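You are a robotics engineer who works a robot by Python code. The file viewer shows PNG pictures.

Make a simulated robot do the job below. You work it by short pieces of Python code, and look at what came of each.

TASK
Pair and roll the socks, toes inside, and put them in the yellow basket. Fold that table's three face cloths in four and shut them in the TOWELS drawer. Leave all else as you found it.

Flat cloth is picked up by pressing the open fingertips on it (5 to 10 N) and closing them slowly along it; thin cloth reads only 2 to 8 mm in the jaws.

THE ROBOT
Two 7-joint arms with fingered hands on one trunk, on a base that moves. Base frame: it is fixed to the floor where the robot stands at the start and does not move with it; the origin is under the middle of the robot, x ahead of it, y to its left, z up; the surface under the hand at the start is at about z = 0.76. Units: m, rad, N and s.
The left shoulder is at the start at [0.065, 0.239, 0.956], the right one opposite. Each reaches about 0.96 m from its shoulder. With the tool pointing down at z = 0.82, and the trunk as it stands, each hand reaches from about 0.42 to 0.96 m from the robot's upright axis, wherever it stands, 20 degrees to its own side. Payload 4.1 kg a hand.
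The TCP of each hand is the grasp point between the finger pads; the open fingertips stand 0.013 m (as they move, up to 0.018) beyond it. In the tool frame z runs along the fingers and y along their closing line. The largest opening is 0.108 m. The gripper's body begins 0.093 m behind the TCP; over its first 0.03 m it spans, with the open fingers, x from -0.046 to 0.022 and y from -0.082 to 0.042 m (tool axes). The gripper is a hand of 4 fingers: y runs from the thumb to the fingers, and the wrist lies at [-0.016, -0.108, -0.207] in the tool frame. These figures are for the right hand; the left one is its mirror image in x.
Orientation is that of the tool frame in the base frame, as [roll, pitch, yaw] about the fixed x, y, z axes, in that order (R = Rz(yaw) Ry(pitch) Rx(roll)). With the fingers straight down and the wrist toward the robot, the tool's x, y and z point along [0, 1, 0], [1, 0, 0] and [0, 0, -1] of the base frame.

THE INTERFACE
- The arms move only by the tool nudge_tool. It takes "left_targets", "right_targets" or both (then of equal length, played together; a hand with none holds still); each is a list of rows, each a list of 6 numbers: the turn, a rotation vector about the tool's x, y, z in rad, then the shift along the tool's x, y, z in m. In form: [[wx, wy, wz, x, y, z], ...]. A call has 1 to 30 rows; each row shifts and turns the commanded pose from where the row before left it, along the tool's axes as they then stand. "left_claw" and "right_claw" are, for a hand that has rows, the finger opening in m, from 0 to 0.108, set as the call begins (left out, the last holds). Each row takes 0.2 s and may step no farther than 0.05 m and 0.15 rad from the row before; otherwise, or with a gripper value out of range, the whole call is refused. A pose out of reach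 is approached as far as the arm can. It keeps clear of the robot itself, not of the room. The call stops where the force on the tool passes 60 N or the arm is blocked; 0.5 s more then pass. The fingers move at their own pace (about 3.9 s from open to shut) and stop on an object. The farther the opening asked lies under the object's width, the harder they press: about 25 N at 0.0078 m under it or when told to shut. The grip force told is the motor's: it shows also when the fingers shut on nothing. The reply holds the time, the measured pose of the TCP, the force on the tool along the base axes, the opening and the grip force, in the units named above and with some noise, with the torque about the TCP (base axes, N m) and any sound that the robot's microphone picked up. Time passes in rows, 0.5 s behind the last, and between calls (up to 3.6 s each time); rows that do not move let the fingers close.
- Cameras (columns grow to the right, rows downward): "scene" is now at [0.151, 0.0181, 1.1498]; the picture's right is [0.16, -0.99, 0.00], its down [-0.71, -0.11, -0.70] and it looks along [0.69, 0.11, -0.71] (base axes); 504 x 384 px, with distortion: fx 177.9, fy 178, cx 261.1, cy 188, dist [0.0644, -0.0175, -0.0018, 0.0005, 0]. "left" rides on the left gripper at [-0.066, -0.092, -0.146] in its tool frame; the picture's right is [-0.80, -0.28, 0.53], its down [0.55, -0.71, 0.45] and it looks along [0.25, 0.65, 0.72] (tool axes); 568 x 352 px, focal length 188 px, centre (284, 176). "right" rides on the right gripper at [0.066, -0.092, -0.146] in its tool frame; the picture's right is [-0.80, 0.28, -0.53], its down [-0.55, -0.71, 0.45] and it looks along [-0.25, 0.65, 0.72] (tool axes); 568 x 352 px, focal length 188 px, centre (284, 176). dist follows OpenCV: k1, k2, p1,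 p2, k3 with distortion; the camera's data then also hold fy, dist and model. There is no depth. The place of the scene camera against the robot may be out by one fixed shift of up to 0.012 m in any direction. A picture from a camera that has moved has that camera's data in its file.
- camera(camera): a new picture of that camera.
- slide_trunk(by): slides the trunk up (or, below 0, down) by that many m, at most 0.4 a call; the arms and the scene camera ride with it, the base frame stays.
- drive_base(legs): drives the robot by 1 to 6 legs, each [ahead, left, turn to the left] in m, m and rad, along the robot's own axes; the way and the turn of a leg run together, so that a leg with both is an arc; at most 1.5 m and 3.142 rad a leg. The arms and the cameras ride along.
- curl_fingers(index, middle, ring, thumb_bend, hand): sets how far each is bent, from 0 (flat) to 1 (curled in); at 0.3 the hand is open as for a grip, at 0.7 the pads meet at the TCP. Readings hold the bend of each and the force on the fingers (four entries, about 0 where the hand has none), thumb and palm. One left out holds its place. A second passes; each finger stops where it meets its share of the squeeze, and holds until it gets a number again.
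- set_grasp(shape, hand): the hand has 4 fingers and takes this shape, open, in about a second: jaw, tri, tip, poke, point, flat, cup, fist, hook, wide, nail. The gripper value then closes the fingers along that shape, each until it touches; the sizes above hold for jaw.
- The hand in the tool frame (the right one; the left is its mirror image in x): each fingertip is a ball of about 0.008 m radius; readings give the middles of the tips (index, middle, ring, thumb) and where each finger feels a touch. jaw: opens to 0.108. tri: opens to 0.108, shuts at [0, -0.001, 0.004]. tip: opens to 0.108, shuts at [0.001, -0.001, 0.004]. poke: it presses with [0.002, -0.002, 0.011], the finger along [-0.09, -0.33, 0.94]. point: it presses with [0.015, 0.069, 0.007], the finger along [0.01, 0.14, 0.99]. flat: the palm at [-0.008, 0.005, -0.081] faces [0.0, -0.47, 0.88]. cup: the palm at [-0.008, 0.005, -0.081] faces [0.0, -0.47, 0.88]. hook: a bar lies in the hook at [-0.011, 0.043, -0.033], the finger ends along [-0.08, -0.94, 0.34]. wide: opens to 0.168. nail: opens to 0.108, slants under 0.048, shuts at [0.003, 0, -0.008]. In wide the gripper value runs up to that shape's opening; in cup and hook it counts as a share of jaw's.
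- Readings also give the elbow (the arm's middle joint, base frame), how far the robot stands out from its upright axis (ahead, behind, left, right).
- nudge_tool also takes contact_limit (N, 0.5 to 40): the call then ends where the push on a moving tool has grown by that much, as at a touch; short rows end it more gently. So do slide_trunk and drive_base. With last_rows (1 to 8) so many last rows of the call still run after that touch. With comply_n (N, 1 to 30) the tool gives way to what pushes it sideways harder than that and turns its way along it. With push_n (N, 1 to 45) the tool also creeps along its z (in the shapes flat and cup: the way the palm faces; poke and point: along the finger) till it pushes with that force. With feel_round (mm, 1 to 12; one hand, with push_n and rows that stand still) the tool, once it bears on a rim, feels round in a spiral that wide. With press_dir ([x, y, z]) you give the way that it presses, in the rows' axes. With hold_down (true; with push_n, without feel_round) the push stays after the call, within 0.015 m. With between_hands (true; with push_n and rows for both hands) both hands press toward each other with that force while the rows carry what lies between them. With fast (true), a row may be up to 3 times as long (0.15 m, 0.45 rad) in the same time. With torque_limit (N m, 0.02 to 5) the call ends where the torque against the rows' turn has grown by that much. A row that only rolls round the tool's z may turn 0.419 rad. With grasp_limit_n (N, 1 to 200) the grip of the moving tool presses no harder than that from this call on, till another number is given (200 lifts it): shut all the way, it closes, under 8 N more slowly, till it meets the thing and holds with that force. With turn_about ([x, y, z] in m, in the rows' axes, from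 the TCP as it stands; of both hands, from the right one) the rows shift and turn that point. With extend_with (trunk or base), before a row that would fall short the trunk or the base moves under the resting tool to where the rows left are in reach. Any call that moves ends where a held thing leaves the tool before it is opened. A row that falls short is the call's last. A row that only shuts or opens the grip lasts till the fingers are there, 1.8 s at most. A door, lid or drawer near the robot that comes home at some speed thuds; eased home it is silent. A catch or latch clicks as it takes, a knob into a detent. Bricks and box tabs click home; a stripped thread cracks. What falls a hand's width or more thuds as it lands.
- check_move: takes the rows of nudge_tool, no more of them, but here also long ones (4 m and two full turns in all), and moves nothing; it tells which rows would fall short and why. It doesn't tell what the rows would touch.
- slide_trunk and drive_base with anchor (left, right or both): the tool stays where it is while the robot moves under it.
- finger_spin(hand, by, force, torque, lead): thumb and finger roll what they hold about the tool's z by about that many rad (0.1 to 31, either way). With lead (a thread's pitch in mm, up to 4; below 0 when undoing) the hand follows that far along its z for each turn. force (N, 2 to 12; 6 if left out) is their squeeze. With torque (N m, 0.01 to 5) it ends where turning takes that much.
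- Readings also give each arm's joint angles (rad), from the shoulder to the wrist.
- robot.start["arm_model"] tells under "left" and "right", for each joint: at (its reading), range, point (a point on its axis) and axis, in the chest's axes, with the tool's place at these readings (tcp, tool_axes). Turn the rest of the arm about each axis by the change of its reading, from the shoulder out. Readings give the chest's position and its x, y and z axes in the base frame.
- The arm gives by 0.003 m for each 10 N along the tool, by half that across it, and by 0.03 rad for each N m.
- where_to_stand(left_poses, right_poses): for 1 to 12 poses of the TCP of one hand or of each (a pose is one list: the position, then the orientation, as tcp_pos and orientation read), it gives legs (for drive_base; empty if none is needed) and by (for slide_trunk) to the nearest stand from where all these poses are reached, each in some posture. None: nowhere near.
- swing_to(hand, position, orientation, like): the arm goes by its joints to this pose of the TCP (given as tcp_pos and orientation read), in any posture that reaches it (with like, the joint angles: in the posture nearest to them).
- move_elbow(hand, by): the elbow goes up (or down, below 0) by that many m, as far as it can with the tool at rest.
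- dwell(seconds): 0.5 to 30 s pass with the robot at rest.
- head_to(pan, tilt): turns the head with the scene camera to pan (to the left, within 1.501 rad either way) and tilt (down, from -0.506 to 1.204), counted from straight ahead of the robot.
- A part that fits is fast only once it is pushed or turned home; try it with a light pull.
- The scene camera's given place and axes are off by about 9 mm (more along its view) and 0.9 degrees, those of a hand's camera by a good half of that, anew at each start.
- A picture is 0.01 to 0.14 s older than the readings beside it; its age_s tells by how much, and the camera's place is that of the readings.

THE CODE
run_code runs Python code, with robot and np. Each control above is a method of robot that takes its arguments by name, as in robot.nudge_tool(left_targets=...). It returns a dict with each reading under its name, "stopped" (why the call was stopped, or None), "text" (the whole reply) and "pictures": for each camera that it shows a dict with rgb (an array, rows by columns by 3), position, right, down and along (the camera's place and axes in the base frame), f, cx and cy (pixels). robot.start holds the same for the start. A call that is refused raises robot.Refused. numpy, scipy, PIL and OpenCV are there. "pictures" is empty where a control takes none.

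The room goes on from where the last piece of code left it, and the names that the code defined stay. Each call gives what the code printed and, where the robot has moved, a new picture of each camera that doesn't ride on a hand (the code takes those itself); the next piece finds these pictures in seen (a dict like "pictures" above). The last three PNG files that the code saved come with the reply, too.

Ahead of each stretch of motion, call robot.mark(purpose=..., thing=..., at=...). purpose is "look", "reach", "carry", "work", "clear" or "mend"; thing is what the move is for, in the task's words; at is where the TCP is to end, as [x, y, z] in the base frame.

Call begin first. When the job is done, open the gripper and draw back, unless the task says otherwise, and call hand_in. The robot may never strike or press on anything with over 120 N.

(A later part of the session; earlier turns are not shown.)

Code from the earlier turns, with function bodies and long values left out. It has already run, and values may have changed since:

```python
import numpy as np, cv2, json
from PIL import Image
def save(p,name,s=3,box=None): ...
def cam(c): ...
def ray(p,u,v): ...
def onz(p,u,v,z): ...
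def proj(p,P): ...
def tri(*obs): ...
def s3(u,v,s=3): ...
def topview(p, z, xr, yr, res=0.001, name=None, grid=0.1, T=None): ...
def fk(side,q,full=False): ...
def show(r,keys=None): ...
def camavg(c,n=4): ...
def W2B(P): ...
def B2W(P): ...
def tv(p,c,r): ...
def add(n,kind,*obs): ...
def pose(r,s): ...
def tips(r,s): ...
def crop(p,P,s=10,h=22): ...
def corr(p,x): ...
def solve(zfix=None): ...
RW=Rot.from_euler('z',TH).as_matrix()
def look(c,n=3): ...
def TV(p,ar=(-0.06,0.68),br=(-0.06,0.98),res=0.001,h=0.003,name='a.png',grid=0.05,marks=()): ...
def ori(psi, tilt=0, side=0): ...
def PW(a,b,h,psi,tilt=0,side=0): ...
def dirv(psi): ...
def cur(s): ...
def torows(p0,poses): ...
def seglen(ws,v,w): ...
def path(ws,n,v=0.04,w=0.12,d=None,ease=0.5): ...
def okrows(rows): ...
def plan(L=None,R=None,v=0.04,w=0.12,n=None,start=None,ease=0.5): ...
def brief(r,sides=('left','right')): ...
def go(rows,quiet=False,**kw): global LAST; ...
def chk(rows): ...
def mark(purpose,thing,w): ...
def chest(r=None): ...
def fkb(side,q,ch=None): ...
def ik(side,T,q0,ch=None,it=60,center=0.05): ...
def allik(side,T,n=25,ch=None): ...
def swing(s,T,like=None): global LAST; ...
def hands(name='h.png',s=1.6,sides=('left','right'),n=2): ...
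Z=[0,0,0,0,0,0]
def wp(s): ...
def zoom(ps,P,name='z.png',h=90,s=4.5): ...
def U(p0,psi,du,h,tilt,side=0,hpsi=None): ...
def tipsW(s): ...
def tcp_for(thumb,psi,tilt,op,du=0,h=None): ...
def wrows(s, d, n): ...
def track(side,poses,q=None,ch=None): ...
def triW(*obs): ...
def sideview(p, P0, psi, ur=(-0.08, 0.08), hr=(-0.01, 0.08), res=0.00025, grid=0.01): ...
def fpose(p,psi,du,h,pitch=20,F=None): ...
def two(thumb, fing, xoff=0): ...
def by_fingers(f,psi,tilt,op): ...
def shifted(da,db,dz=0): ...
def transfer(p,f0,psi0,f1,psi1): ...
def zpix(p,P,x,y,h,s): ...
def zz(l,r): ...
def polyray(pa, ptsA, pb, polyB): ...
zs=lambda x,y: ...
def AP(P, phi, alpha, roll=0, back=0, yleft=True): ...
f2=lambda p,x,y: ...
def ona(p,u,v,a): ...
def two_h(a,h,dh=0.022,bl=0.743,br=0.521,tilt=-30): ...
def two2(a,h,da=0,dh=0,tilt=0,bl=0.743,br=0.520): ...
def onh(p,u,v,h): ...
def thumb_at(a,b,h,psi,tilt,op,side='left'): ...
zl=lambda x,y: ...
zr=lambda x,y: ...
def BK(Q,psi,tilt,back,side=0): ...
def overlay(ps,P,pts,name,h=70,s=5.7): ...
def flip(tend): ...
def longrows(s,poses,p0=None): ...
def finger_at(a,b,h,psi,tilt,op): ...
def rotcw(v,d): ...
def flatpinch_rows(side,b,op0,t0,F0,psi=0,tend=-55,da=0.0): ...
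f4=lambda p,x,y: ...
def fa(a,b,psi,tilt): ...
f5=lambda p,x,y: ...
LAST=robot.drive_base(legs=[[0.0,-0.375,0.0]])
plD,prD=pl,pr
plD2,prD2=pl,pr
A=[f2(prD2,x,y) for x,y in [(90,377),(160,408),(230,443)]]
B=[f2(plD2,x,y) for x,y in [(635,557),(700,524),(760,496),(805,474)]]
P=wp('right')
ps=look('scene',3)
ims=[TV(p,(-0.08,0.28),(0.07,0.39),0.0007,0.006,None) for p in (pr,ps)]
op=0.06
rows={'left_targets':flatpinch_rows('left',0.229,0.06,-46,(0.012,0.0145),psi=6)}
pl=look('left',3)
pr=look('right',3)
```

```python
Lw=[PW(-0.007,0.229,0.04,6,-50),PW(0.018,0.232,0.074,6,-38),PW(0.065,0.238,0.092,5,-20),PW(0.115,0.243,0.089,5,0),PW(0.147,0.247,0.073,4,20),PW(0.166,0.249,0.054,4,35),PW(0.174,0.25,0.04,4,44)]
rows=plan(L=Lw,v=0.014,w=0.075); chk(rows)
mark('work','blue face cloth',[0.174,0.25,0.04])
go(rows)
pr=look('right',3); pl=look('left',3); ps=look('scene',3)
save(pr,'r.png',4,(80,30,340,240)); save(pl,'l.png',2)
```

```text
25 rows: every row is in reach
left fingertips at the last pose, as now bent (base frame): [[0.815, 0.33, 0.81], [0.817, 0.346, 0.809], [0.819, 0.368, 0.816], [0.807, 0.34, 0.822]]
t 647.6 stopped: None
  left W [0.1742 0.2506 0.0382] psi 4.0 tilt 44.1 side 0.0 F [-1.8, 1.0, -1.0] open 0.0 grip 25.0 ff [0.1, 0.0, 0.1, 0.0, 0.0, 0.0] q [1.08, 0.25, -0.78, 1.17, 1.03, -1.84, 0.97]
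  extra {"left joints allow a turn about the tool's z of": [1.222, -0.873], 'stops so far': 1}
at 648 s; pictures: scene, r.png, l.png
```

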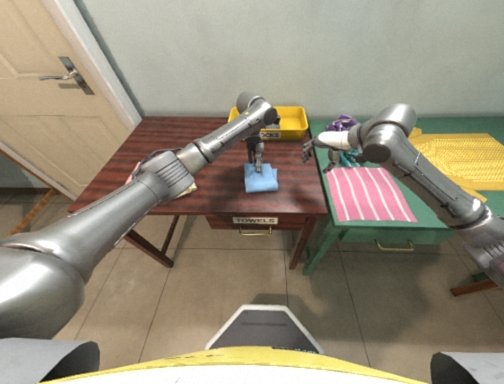

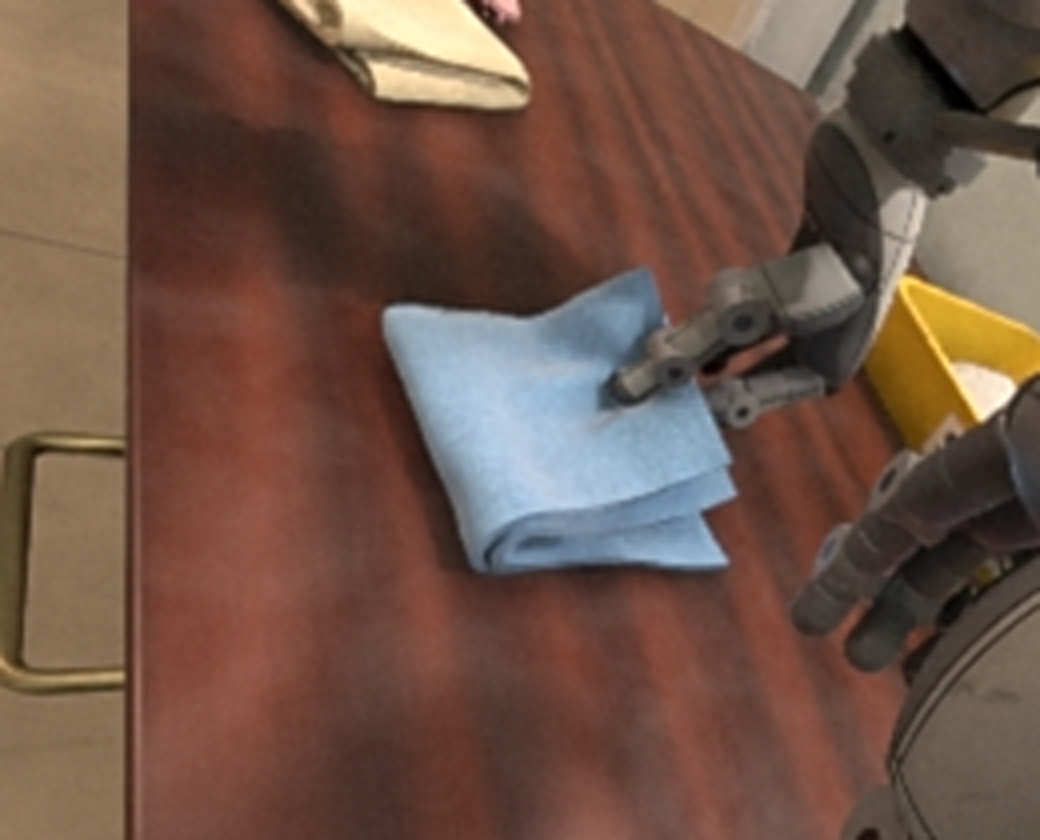

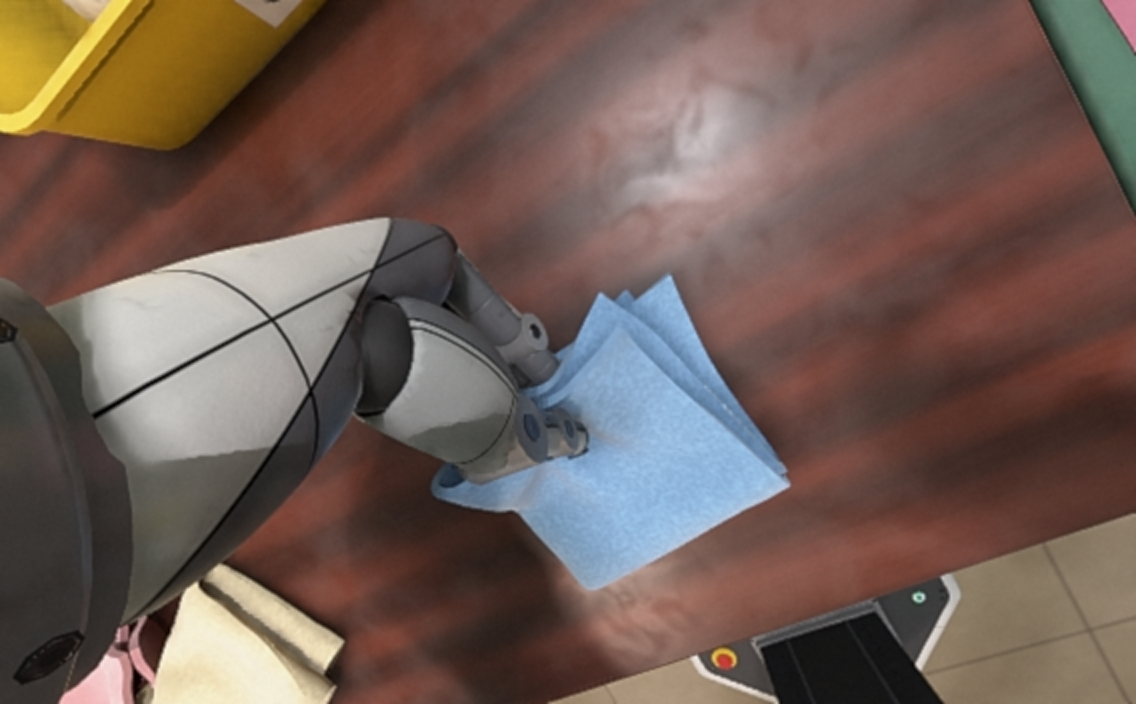

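```python
mark('clear','blue face cloth',[0.2,0.25,0.09])
T0=PW(0.178,0.25,0.045,4,44)
r0=plan(L=[T0],n=5,ease=0)
r1=plan(L=[PW(0.198,0.251,0.044,4,42),PW(0.22,0.252,0.046,4,37),PW(0.232,0.253,0.07,4,25),PW(0.19,0.252,0.095,4,12)],v=0.012,w=0.08,ease=0.3,start={'left':T0})
rows={k:r0[k]+r1[k] for k in r0}; chk(rows)
go(rows,left_claw=0.03)
pr=look('right',3); pl=look('left',3); ps=look('scene',3)
save(pr,'r.png',4,(80,30,340,240)); save(pl,'l.png',2)
ims=[TV(p,(0.02,0.28),(0.12,0.38),0.0006,0.018,None) for p in (pl,pr,ps)]
Image.fromarray(np.hstack(ims)).save('a.png')
```

```text
16 rows: every row is in reach
left fingertips at the last pose, as now bent (base frame): [[0.834, 0.329, 0.868], [0.836, 0.344, 0.868], [0.835, 0.367, 0.874], [0.821, 0.339, 0.872]]
t 652.5 stopped: None
  left W [0.1894 0.2524 0.0954] psi 4.1 tilt 11.9 side 0.0 F [0.3, 0.1, -1.7] open 0.0307 grip 0.1 ff [0.0, 0.1, 0.0, 0.0, 0.1, 0.0] q [0.99, 0.39, -0.86, 1.7, 0.63, -1.76, 1.2]
  extra {"left joints allow a turn about the tool's z of": [2.269, -1.92], 'stops so far': 1}
at 652 s; pictures: scene, r.png, l.png, a.png
```

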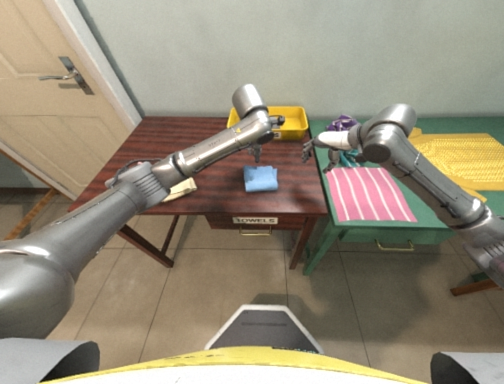

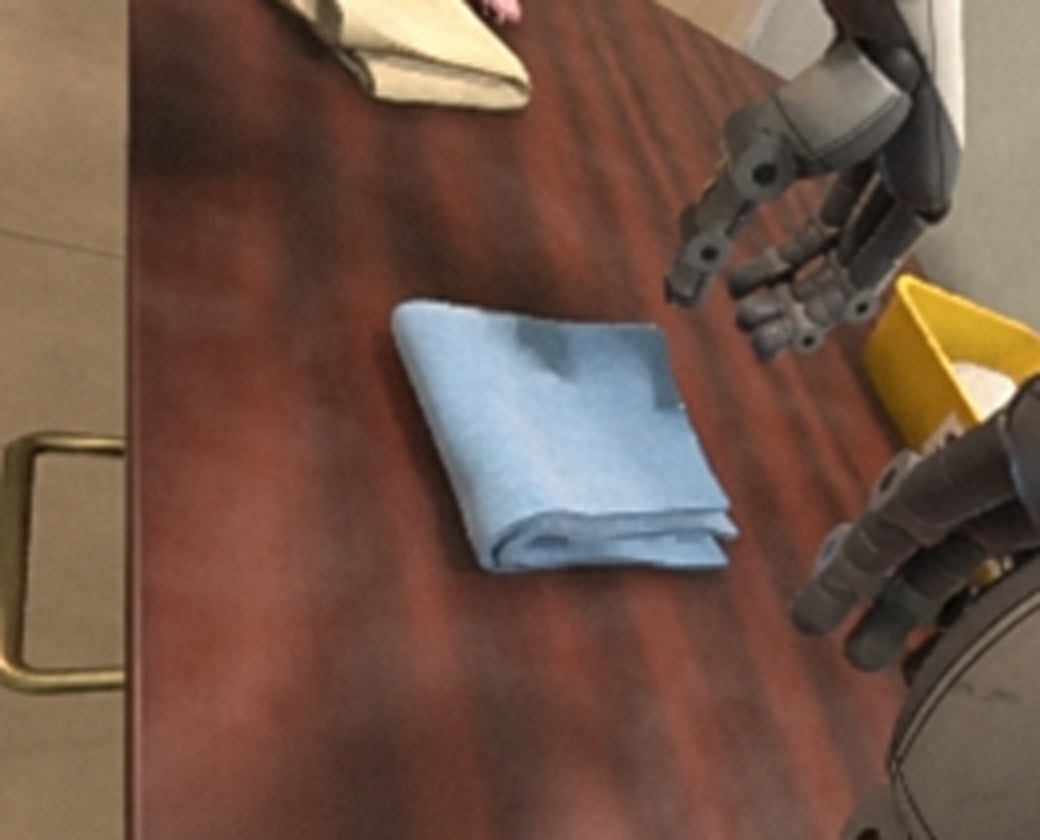

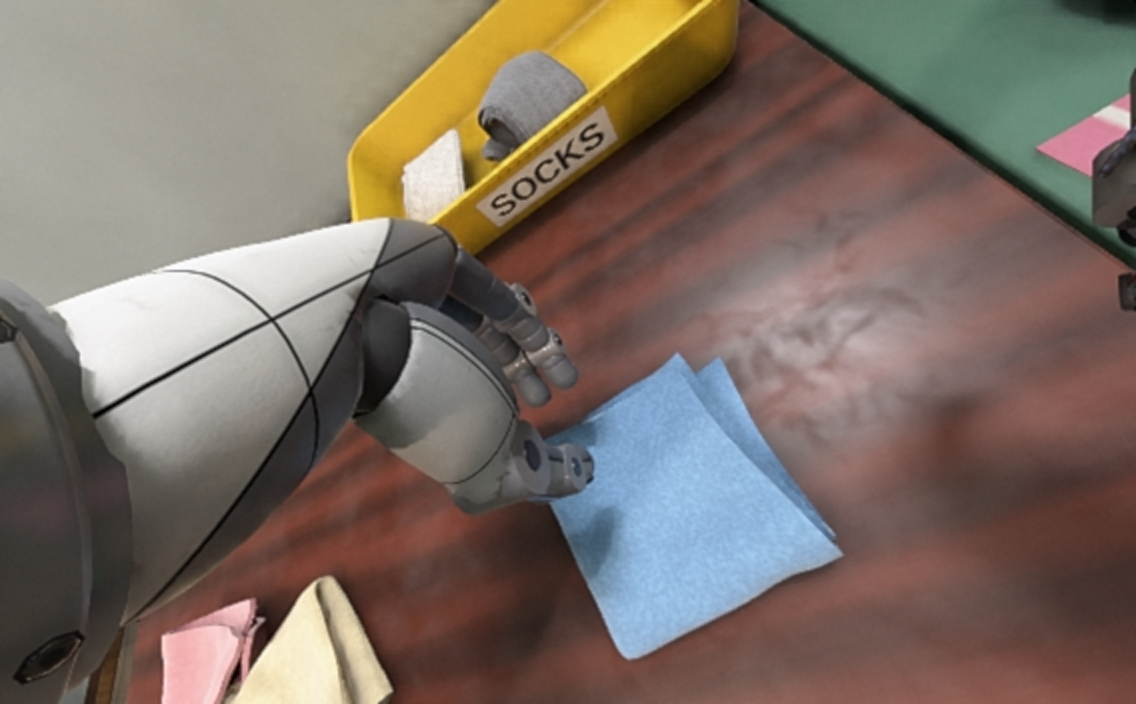

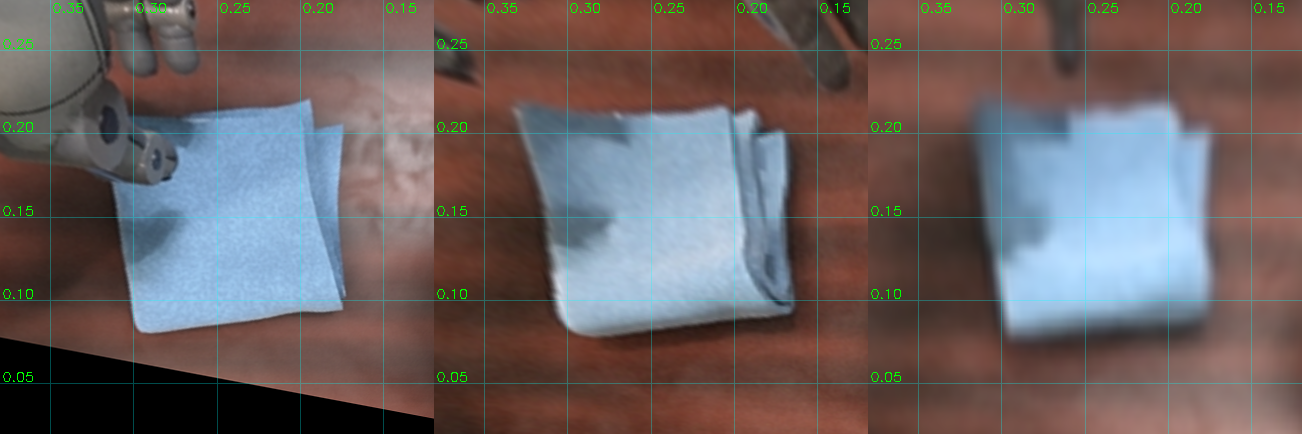

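```python
op=0.06
Lw=[finger_at(0.165,0.246,0.075,5,8,op),finger_at(0.135,0.2415,0.048,6,5,op),finger_at(0.132,0.241,0.0182,6,5,op)]
Rw=[PW(0.06,0.035,0.125,32,-18),PW(-0.03,0.03,0.11,12,-35),PW(-0.08,0.04,0.08,5,-45)]
rows=plan(L=Lw,R=Rw,v=0.018,w=0.09); chk(rows)
DR=[finger_at(0.078,0.2355,0.0182,6,3,op),finger_at(0.055,0.233,0.0182,6,-8,op),finger_at(0.033,0.231,0.0182,6,-29,op),finger_at(0.012,0.229,0.0182,6,-45,op)]
for T in DR: print(B2W(T[0]+T[1]@np.array([0.004,-op/2-0.008,0.003])).round(3))
r=robot.check_move(left_targets=longrows('left',Lw+DR),right_targets=longrows('right',Rw+[Rw[-1]]*4)); print(r['text'])
```

```text
13 rows: right hand would fall short: row 9, 10 (row 9: joint 3, 4 at its end (1 is at the shoulder); short by 0.013 m and 0.07 rad; another posture of the arm reaches the last pose; with extend_with the robot looks for a place from which the rows are in reach)
left fingertips at the last pose, as now bent (base frame): [[0.758, 0.33, 0.798], [0.759, 0.348, 0.798], [0.761, 0.366, 0.802], [0.712, 0.342, 0.803]]
right fingertips at the last pose, as now bent (base frame): [[0.561, 0.18, 0.882], [0.56, 0.161, 0.882], [0.558, 0.143, 0.886], [0.507, 0.171, 0.83]]
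[0.002 0.232 0.023]
[-0.02   0.229  0.009]
[-0.034  0.228 -0.018]
[-0.043  0.227 -0.035]
right hand would fall short: row 2 (row 2: joint 4 at its end (1 is at the shoulder); short by 0.017 m and 0.087 rad; another posture of the arm reaches the last pose; with extend_with the robot looks for a place from which the rows are in reach)
left fingertips at the last pose, as now bent (base frame): [[0.642, 0.337, 0.786], [0.643, 0.355, 0.786], [0.641, 0.374, 0.789], [0.608, 0.349, 0.754]]
right fingertips at the last pose, as now bent (base frame): [[0.561, 0.18, 0.882], [0.56, 0.161, 0.882], [0.558, 0.143, 0.886], [0.507, 0.171, 0.83]]
at 652 s; pictures: scene
```

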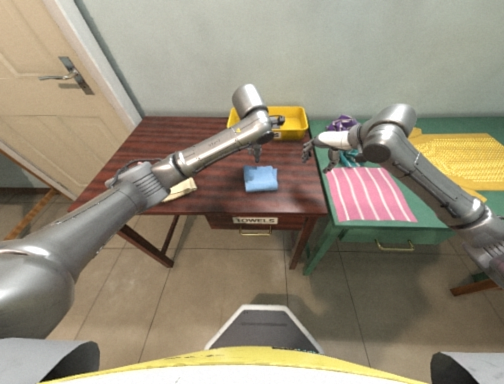

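```python
mark('reach','blue face cloth',B2W(DR[-1][0]))
go(plan(L=Lw,v=0.014,w=0.09),left_claw=op); print(tipsW('left'))
go(plan(L=DR,v=0.011,w=0.085)); print(tipsW('left'))
pr=look('right',3); pl=look('left',3)
zoom([pl,pr],[-0.01,0.228,0.005],'z.png',h=60,s=6)
TV(pr,(-0.08,0.2),(0.1,0.38),0.0006,0.012,'a.png')
```

```text
t 655.0 stopped: None
  left W [0.0941 0.2369 0.0275] psi 5.8 tilt 4.8 side -0.2 F [0.7, -1.1, 3.8] open 0.0574 grip 0.0 ff [0.1, 0.0, 0.0, 0.0, 0.0, 0.0] q [0.78, 0.39, -1.04, 1.97, 0.33, -1.8, 1.41]
  extra {"left joints allow a turn about the tool's z of": [4.538, -0.349], 'stops so far': 1}
[[0.13060128 0.23308487 0.01939277]
 [0.12922257 0.25003364 0.01981497]
 [0.12894695 0.26871595 0.02464149]
 [0.05616534 0.23660614 0.0272408 ]]
t 658.5 stopped: None
  left W [-0.0182  0.2255 -0.0055] psi 6.2 tilt -45.0 side 0.3 F [2.5, -3.7, 7.8] open 0.0609 grip 0.1 ff [0.1, 0.0, 0.1, 0.0, 0.1, 0.1] q [0.46, 0.35, -1.56, 1.88, -0.98, -1.78, 1.65]
  extra {"left joints allow a turn about the tool's z of": [3.142, -1.222], 'stops so far': 1}
[[ 0.01243809  0.22011148  0.01892889]
 [ 0.01117508  0.23828895  0.01746441]
 [ 0.00525287  0.2561323   0.02179823]
 [-0.04258336  0.22647397 -0.03447822]]
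at 658 s; pictures: scene, z.png, a.png
```

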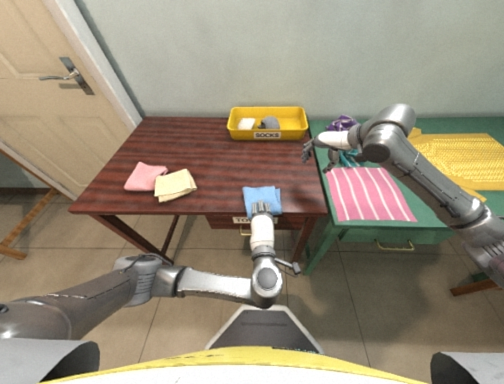

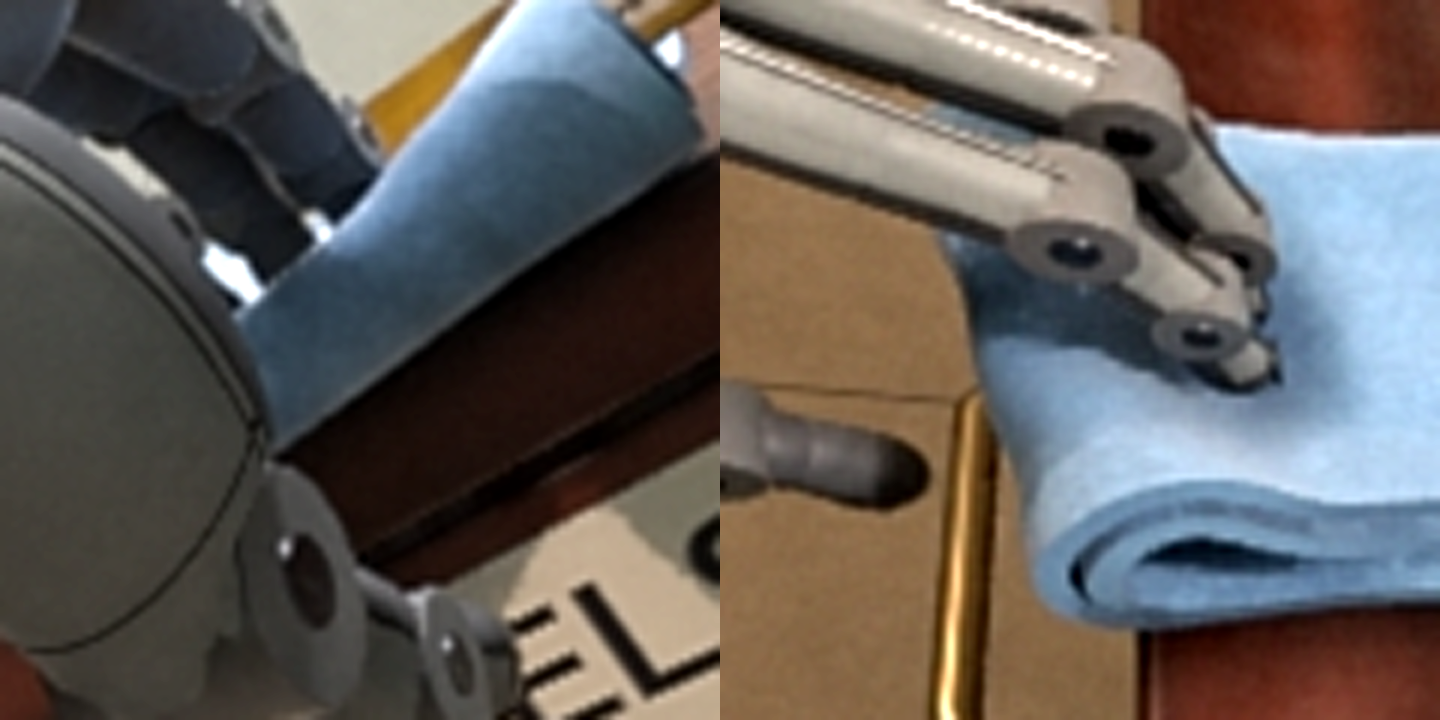

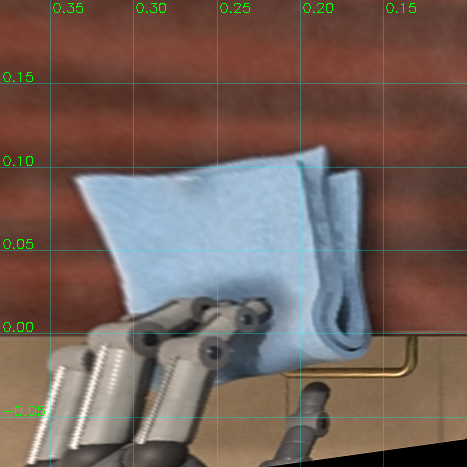

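```python
def flatpinch_rows2(side,b,op0,t0,F0,psi=0,tend=-52,opend=0.01,Fend=(0.002,0.0225)):
    ops=np.array([op0,0.034,opend]); ts=[t0,tend,tend]
    Fa=[F0[0],0.0118,Fend[0]]; Fh=[F0[1],max(0.0225,F0[1]),Fend[1]]
    n=int(np.ceil((op0-opend)/0.0277/0.2)); poses=[]
    for o in np.linspace(op0,opend,n+1)[1:]:
        f=lambda y: float(np.interp(-o,-ops,y))
        poses.append(finger_at(f(Fa),b,f(Fh),psi,f(ts),o))
    return torows(cur(side),poses)+[Z]*3
rows={'left_targets':flatpinch_rows2('left',0.229,0.06,-45,(0.012,0.0195),psi=6)}
go(rows,left_claw=0.0); print(tipsW('left'))
pr=look('right',3); pl=look('left',3)
zoom([pl,pr],[-0.01,0.228,0.005],'z.png',h=60,s=6)
```

```text
t 661.6 stopped: None
  left W [-0.0088  0.2281  0.0128] psi 5.9 tilt -51.7 side 0.2 F [0.6, -3.9, 3.1] open 0.0331 grip 0.1 ff [0.0, 0.1, 0.0, 0.0, 0.0, 0.1] q [0.39, 0.34, -1.47, 1.85, -1.14, -1.68, 1.62]
  extra {'left_mean force': [0.9, -3.66, 3.47], 'right_mean force': [0.99, -0.54, -1.54], "left joints allow a turn about the tool's z of": [3.491, -1.222], 'stops so far': 1}
[[ 0.01875285  0.22235092  0.04056152]
 [ 0.01775688  0.24054945  0.03915384]
 [-0.00595588  0.25675469  0.01854448]
 [-0.012585    0.22706366  0.00187122]]
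at 662 s; pictures: scene, z.png
```

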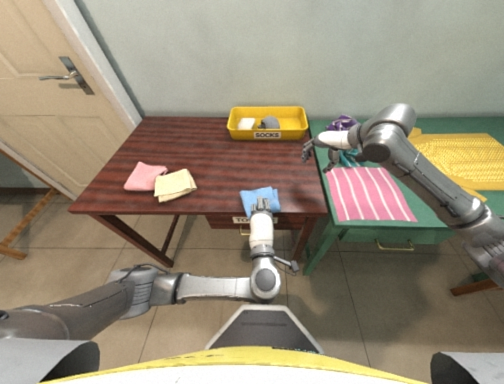

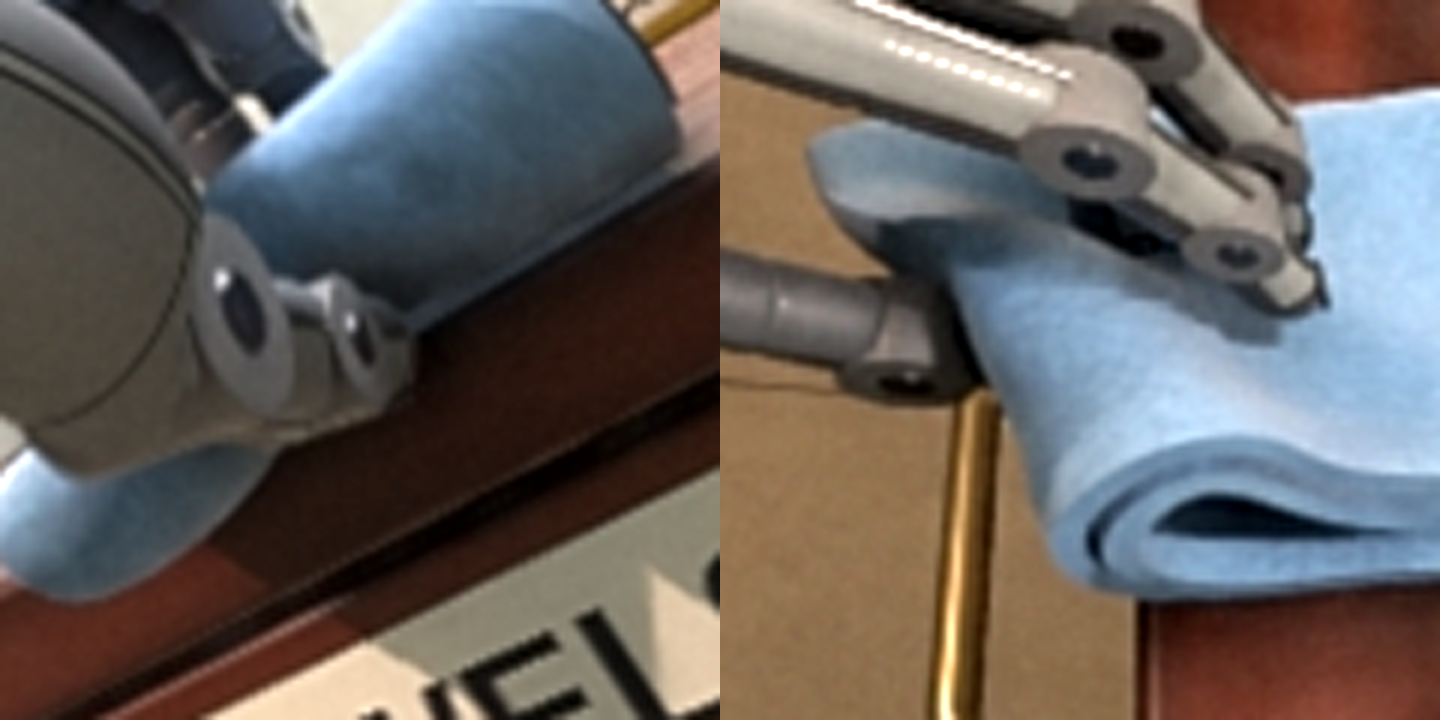

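```python
print(LAST['left_bend'])
go({'left_targets':[Z]*6},left_claw=0.0); print(tipsW('left'),LAST['left_bend'])
pr=look('right',3); pl=look('left',3)
zoom([pl,pr],[-0.01,0.228,0.005],'z.png',h=60,s=6)
```

```text
[0.48, 0.48, 0.7, 0.69]
t 664.6 stopped: None
  left W [-0.0088  0.2282  0.0123] psi 6.0 tilt -51.6 side 0.1 F [0.5, -3.0, 0.5] open 0.0168 grip 10.9 ff [0.0, 0.0, 0.0, 0.0, 0.0, 0.0] q [0.39, 0.34, -1.47, 1.85, -1.14, -1.68, 1.62]
  extra {'left_mean force': [0.43, -2.94, 0.41], 'right_mean force': [0.73, -0.36, -1.33], "left joints allow a turn about the tool's z of": [3.491, -1.222], 'stops so far': 1}
[[ 0.01371317  0.22241532  0.03395847]
 [ 0.01220172  0.23975289  0.03322759]
 [ 0.00437444  0.25683235  0.03226546]
 [-0.00305893  0.22449849  0.01753601]] [0.53, 0.53, 0.57, 0.72]
at 665 s; pictures: scene, z.png
```

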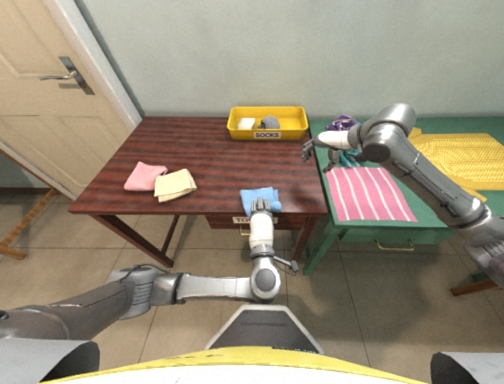

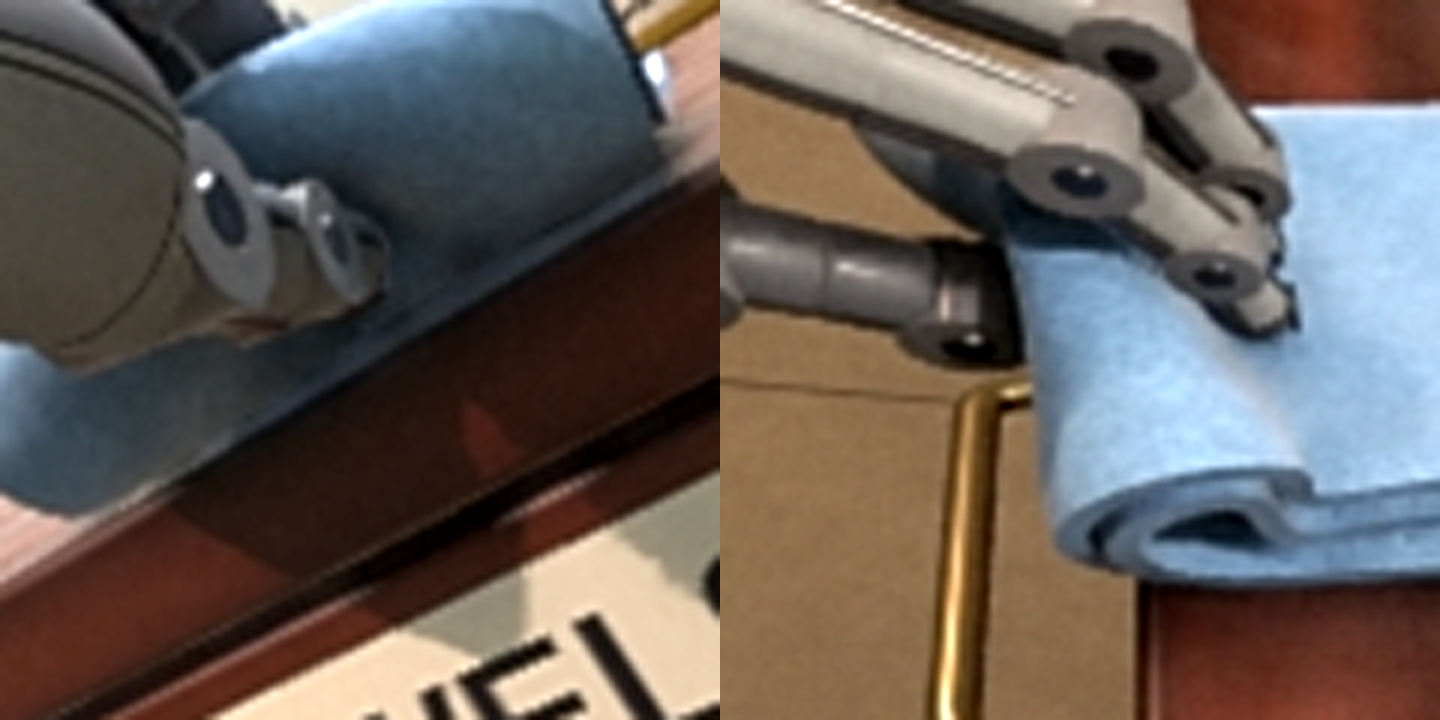

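```python
mark('carry','blue face cloth',[-0.03,0.30,0.15])
go(plan(L=[PW(-0.012,0.229,0.04,6,-50),PW(-0.012,0.235,0.075,5,-47)],v=0.012,w=0.05)); print(tipsW('left'),LAST['left_bend'])
pr=look('right',3); pl=look('left',3)
save(pr,'r.png',4,(20,0,280,220)); save(pl,'l.png',2)
```

```text
t 666.3 stopped: None
  left W [-0.0122  0.2352  0.0753] psi 5.0 tilt -47.2 side 0.0 F [0.6, -3.3, 0.5] open 0.0177 grip 10.9 ff [0.0, 0.0, 0.0, 0.1, 0.0, 0.1] q [0.37, 0.33, -1.37, 2.07, -1.07, -1.68, 1.37]
  extra {"left joints allow a turn about the tool's z of": [4.014, -1.047], 'stops so far': 1}
[[ 0.01126302  0.22958907  0.09407589]
 [ 0.01084497  0.24782195  0.09489904]
 [ 0.0029589   0.26369544  0.09394404]
 [-0.00611635  0.23138226  0.08011695]] [0.54, 0.53, 0.57, 0.71]
at 667 s; pictures: scene, r.png, l.png
```

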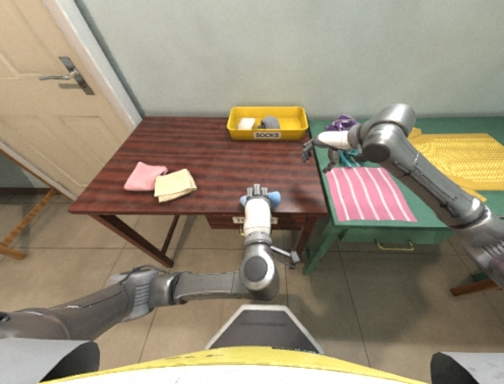

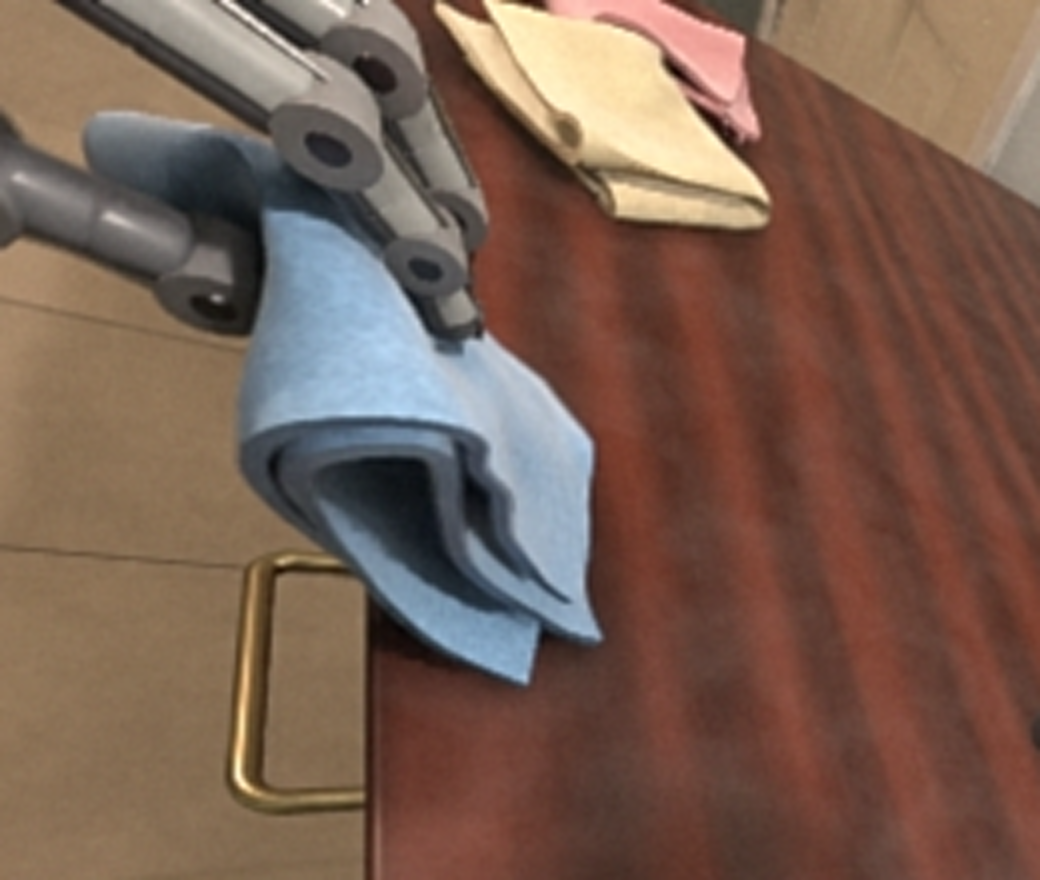

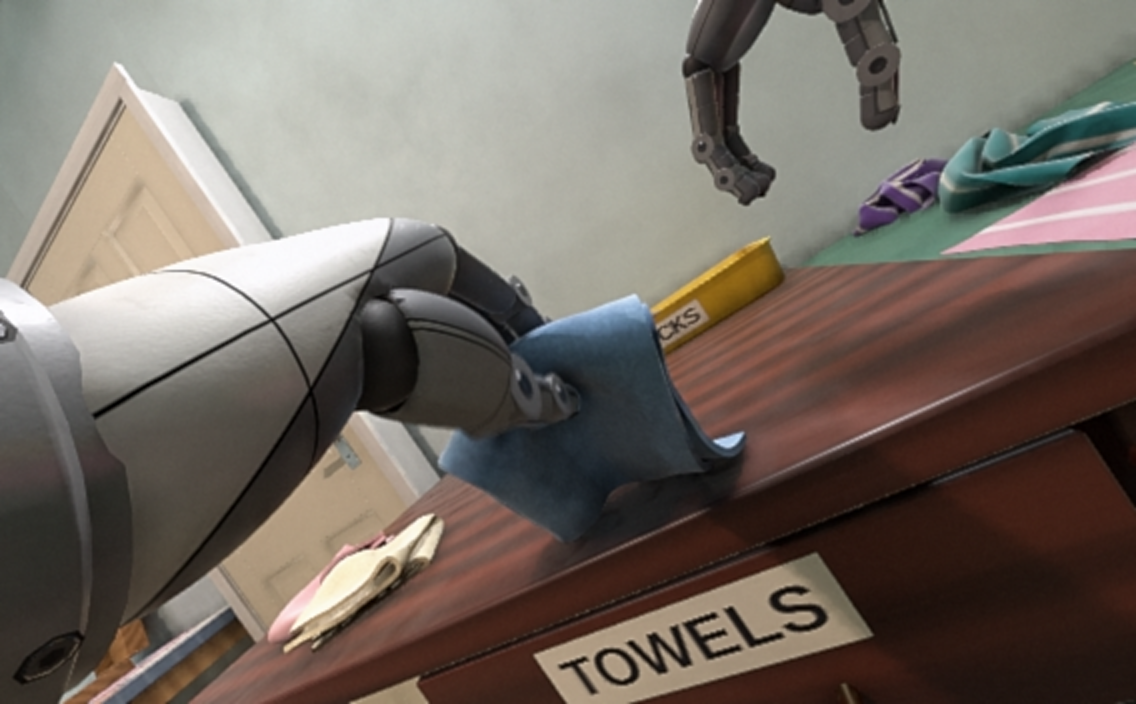

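```python
fc=lambda p,x,y,s,x0,y0:(p,x0+(x+.5)/s-.5,y0+(y+.5)/s-.5)
obs=[f2(prD2,160,407),f2(prD2,230,443),f2(plD2,700,524),f2(plD2,760,497),fc(pr,248,680,4,20,0),fc(pr,252,620,4,20,0),f2(plD,680,668)]
M=[];y=[]
for p,u,v in obs:
    o,d=ray(p,u,v); o=B2W(o); d=RW.T@d; n=np.array([-d[2],d[0]]); n/=np.linalg.norm(n); M.append(n); y.append(n@o[[0,2]])
sol=np.linalg.lstsq(np.array(M),np.array(y),rcond=None)[0]; print(sol,np.array(M)@sol-y)
print('posts',onh(*fc(pr,330,563,4,20,0),sol[1]),onh(*fc(pr,330,797,4,20,0),sol[1]))
BAR=np.array([sol[0],0.262,sol[1]])
def onbar(back,tilt=-55,dy=0.0):
    R=ori(0,tilt); return (W2B(BAR+np.array([0,0.008,0]))+R[:,2]*(0.003-back)+R[:,1]*dy,R)
Lw=[PW(-0.005,0.25,0.105,4,-45),PW(0.0,0.27,0.125,2,-43),PW(0.0,0.28,0.128,1,-42),PW(0.0,0.285,0.128,0,-42),PW(0.0,0.286,0.128,0,-42)]
Rw=[PW(0.05,0.07,0.105,30,-18),PW(-0.05,0.10,0.05,10,-35),PW(-0.09,0.16,-0.03,2,-48),PW(-0.085,0.24,-0.075,0,-55),onbar(0.045)]
rows=plan(L=Lw,R=Rw,v=0.028,w=0.1); chk(rows)
track('right',Rw+[onbar(0)])
```

```text
[-0.0359738  -0.10788747] [ 5.31275912e-04  1.55932241e-03 -8.58343487e-04  1.18979285e-04
  9.18810786e-05  3.53756164e-04 -1.67930352e-03]
posts [-0.014   0.3167 -0.1079] [-0.012   0.1985 -0.1079]
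17 rows: every row is in reach
left fingertips at the last pose, as now bent (base frame): [[0.674, 0.39, 0.923], [0.678, 0.409, 0.924], [0.675, 0.426, 0.923], [0.656, 0.398, 0.91]]
right fingertips at the last pose, as now bent (base frame): [[0.604, 0.403, 0.723], [0.601, 0.384, 0.723], [0.597, 0.366, 0.726], [0.559, 0.397, 0.662]]
   [0.05  0.07  0.105] [ 0.34  0.85 -0.67  2.44  0.35 -1.16  0.71] err 0.000 elbow [-0.27 -0.28  0.14]
   [-0.05  0.1   0.05] [-0.15  0.53 -0.9   2.4  -0.75 -1.03  0.97] err 0.000 elbow [-0.45 -0.19  0.04]
   [-0.09  0.16 -0.03] [-0.24  0.42 -1.04  1.96 -1.52 -0.98  1.62] err 0.000 elbow [-0.49 -0.15  0.02]
   [-0.085  0.24  -0.075] [-0.08  0.25 -1.2   1.6  -1.68 -1.2   1.84] err 0.000 elbow [-0.43 -0.08 -0.  ]
   [-0.07   0.27  -0.084] [-0.03  0.18 -1.22  1.5  -1.66 -1.23  1.85] err 0.000 elbow [-0.41 -0.06 -0.01]
   [-0.034  0.27  -0.11 ] [ 0.05  0.16 -1.2   1.37 -1.63 -1.22  1.93] err 0.000 elbow [-0.38 -0.05 -0.  ]
at 667 s; pictures: scene
```

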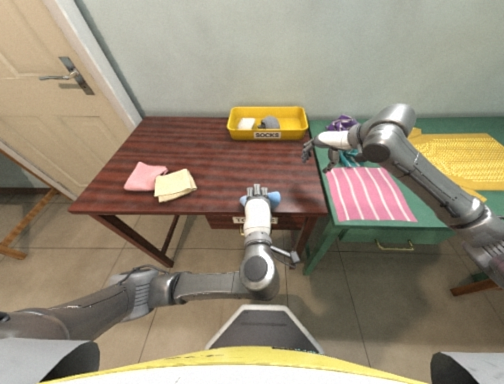

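```python
BAR=np.array([-0.036,0.256,-0.108])
Rw[-2]=PW(-0.085,0.235,-0.07,0,-52); Rw[-1]=onbar(0.045,-52)
rows=plan(L=Lw,R=Rw,v=0.028,w=0.1)
mark('reach','TOWELS drawer',BAR)
go(rows,right_claw=0.04)
pr=look('right',3); pl=look('left',3)
save(pr,'r.png',2); save(pl,'l.png',2)
overlay([pr],BAR,[BAR+np.array([0,d,0]) for d in (-0.05,-0.025,0,0.025,0.05)],'z.png',h=110,s=4)
```

```text
t 671.3 stopped: None
  left W [-1.000e-04  2.864e-01  1.268e-01] psi 0.1 tilt -41.8 side -0.2 F [1.0, -2.2, 0.5] open 0.0174 grip 11.4 ff [0.0, 0.0, 0.0, 0.1, 0.0, 0.0] q [0.4, 0.46, -1.24, 2.34, -0.84, -1.66, 1.21]
  right W [-0.0686  0.2632 -0.0826] psi 0.1 tilt -52.1 side -0.3 F [-1.1, -0.3, -3.4] open 0.0383 grip 0.1 ff [0.0, 0.0, 0.0, 0.0, 0.1, 0.1] q [-0.25, 0.09, -0.96, 1.56, -1.87, -0.92, 1.84]
  extra {"left joints allow a turn about the tool's z of": [3.142, -1.047], "right joints allow a turn about the tool's z of": [0.524, -0.873], 'stops so far': 1}
at 672 s; pictures: scene, r.png, l.png, z.png
```

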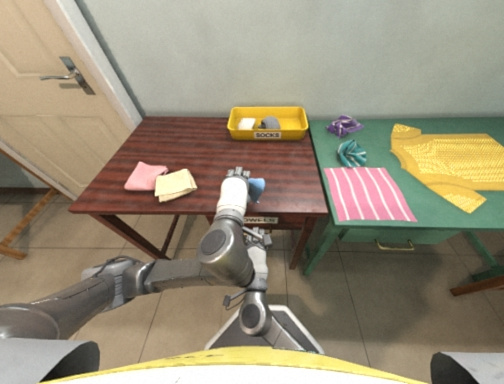

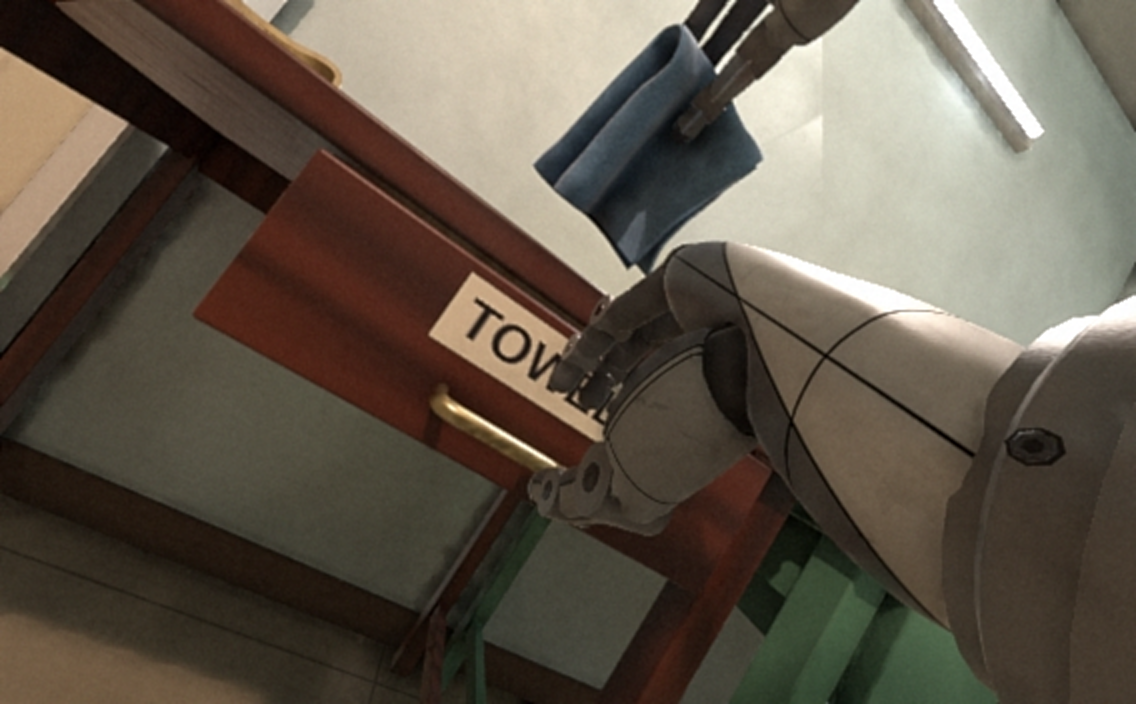

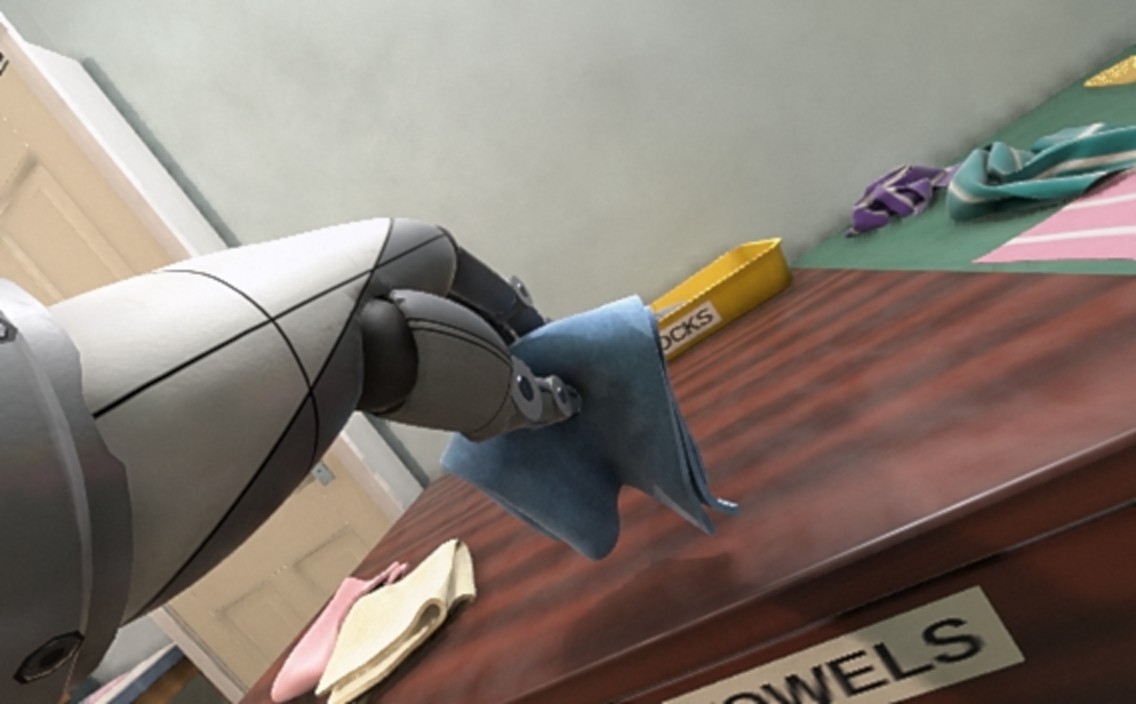

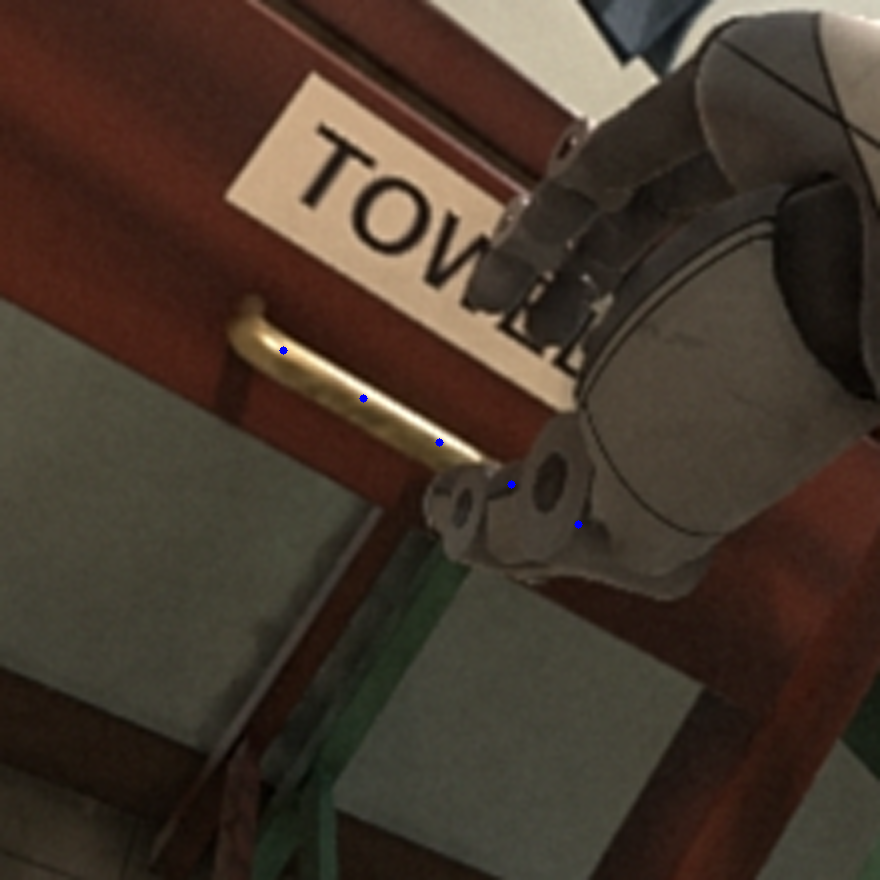

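```python
go(plan(R=[onbar(-0.003,-52)],v=0.013),quiet=True,contact_limit=12)
go({'right_targets':[Z]*7},right_claw=0.0); print(tipsW('right'))
mark('work','TOWELS drawer',BAR+np.array([-0.28,0,0]))
go({'right_targets':wrows('right',[-0.04,0,0],6)},comply_n=6)
pr=look('right',3); save(pr,'r.png',2)
```

```text
t 677.4 stopped: None
  right W [-0.0295  0.2634 -0.1145] psi 0.1 tilt -52.0 side 0.1 F [4.4, -2.3, -1.4] open 0.0 grip 25.5 ff [15.5, 3.8, 3.4, 0.1, 22.3, 0.0] q [-0.15, 0.08, -0.92, 1.42, -1.86, -0.93, 1.94]
  extra {'left_mean force': [0.86, -2.26, 0.53], 'right_mean force': [1.61, -1.94, -1.24], 'right_touch': [[0.0095, 0.0043, -0.0045], [-0.01, 0.0014, -0.0026], [-0.0274, 0.0033, -0.0026], [0.0009, -0.005, -0.0043]], "right joints allow a turn about the tool's z of": [0.524, -0.873], 'stops so far': 1}
[[-0.02348861  0.27302468 -0.11424907]
 [-0.02489048  0.25312124 -0.11252054]
 [-0.02523549  0.23491609 -0.1078106 ]
 [-0.03302123  0.26482136 -0.12241085]]
t 679.1 stopped: None
  right W [-0.0681  0.2632 -0.1147] psi 0.1 tilt -52.0 side 0.1 F [8.8, -0.8, -2.3] open 0.0 grip 25.0 ff [16.4, 4.7, 3.1, 0.1, 23.1, 0.0] q [-0.21, 0.1, -0.97, 1.46, -1.89, -0.97, 1.94]
  extra {'right_touch': [[0.0109, 0.004, -0.0035], [-0.0104, 0.003, -0.0025], [-0.0278, 0.0041, -0.0024], [0.001, -0.0046, -0.0039]], "right joints allow a turn about the tool's z of": [0.524, -0.873], 'stops so far': 1}
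at 679 s; pictures: scene, r.png
```

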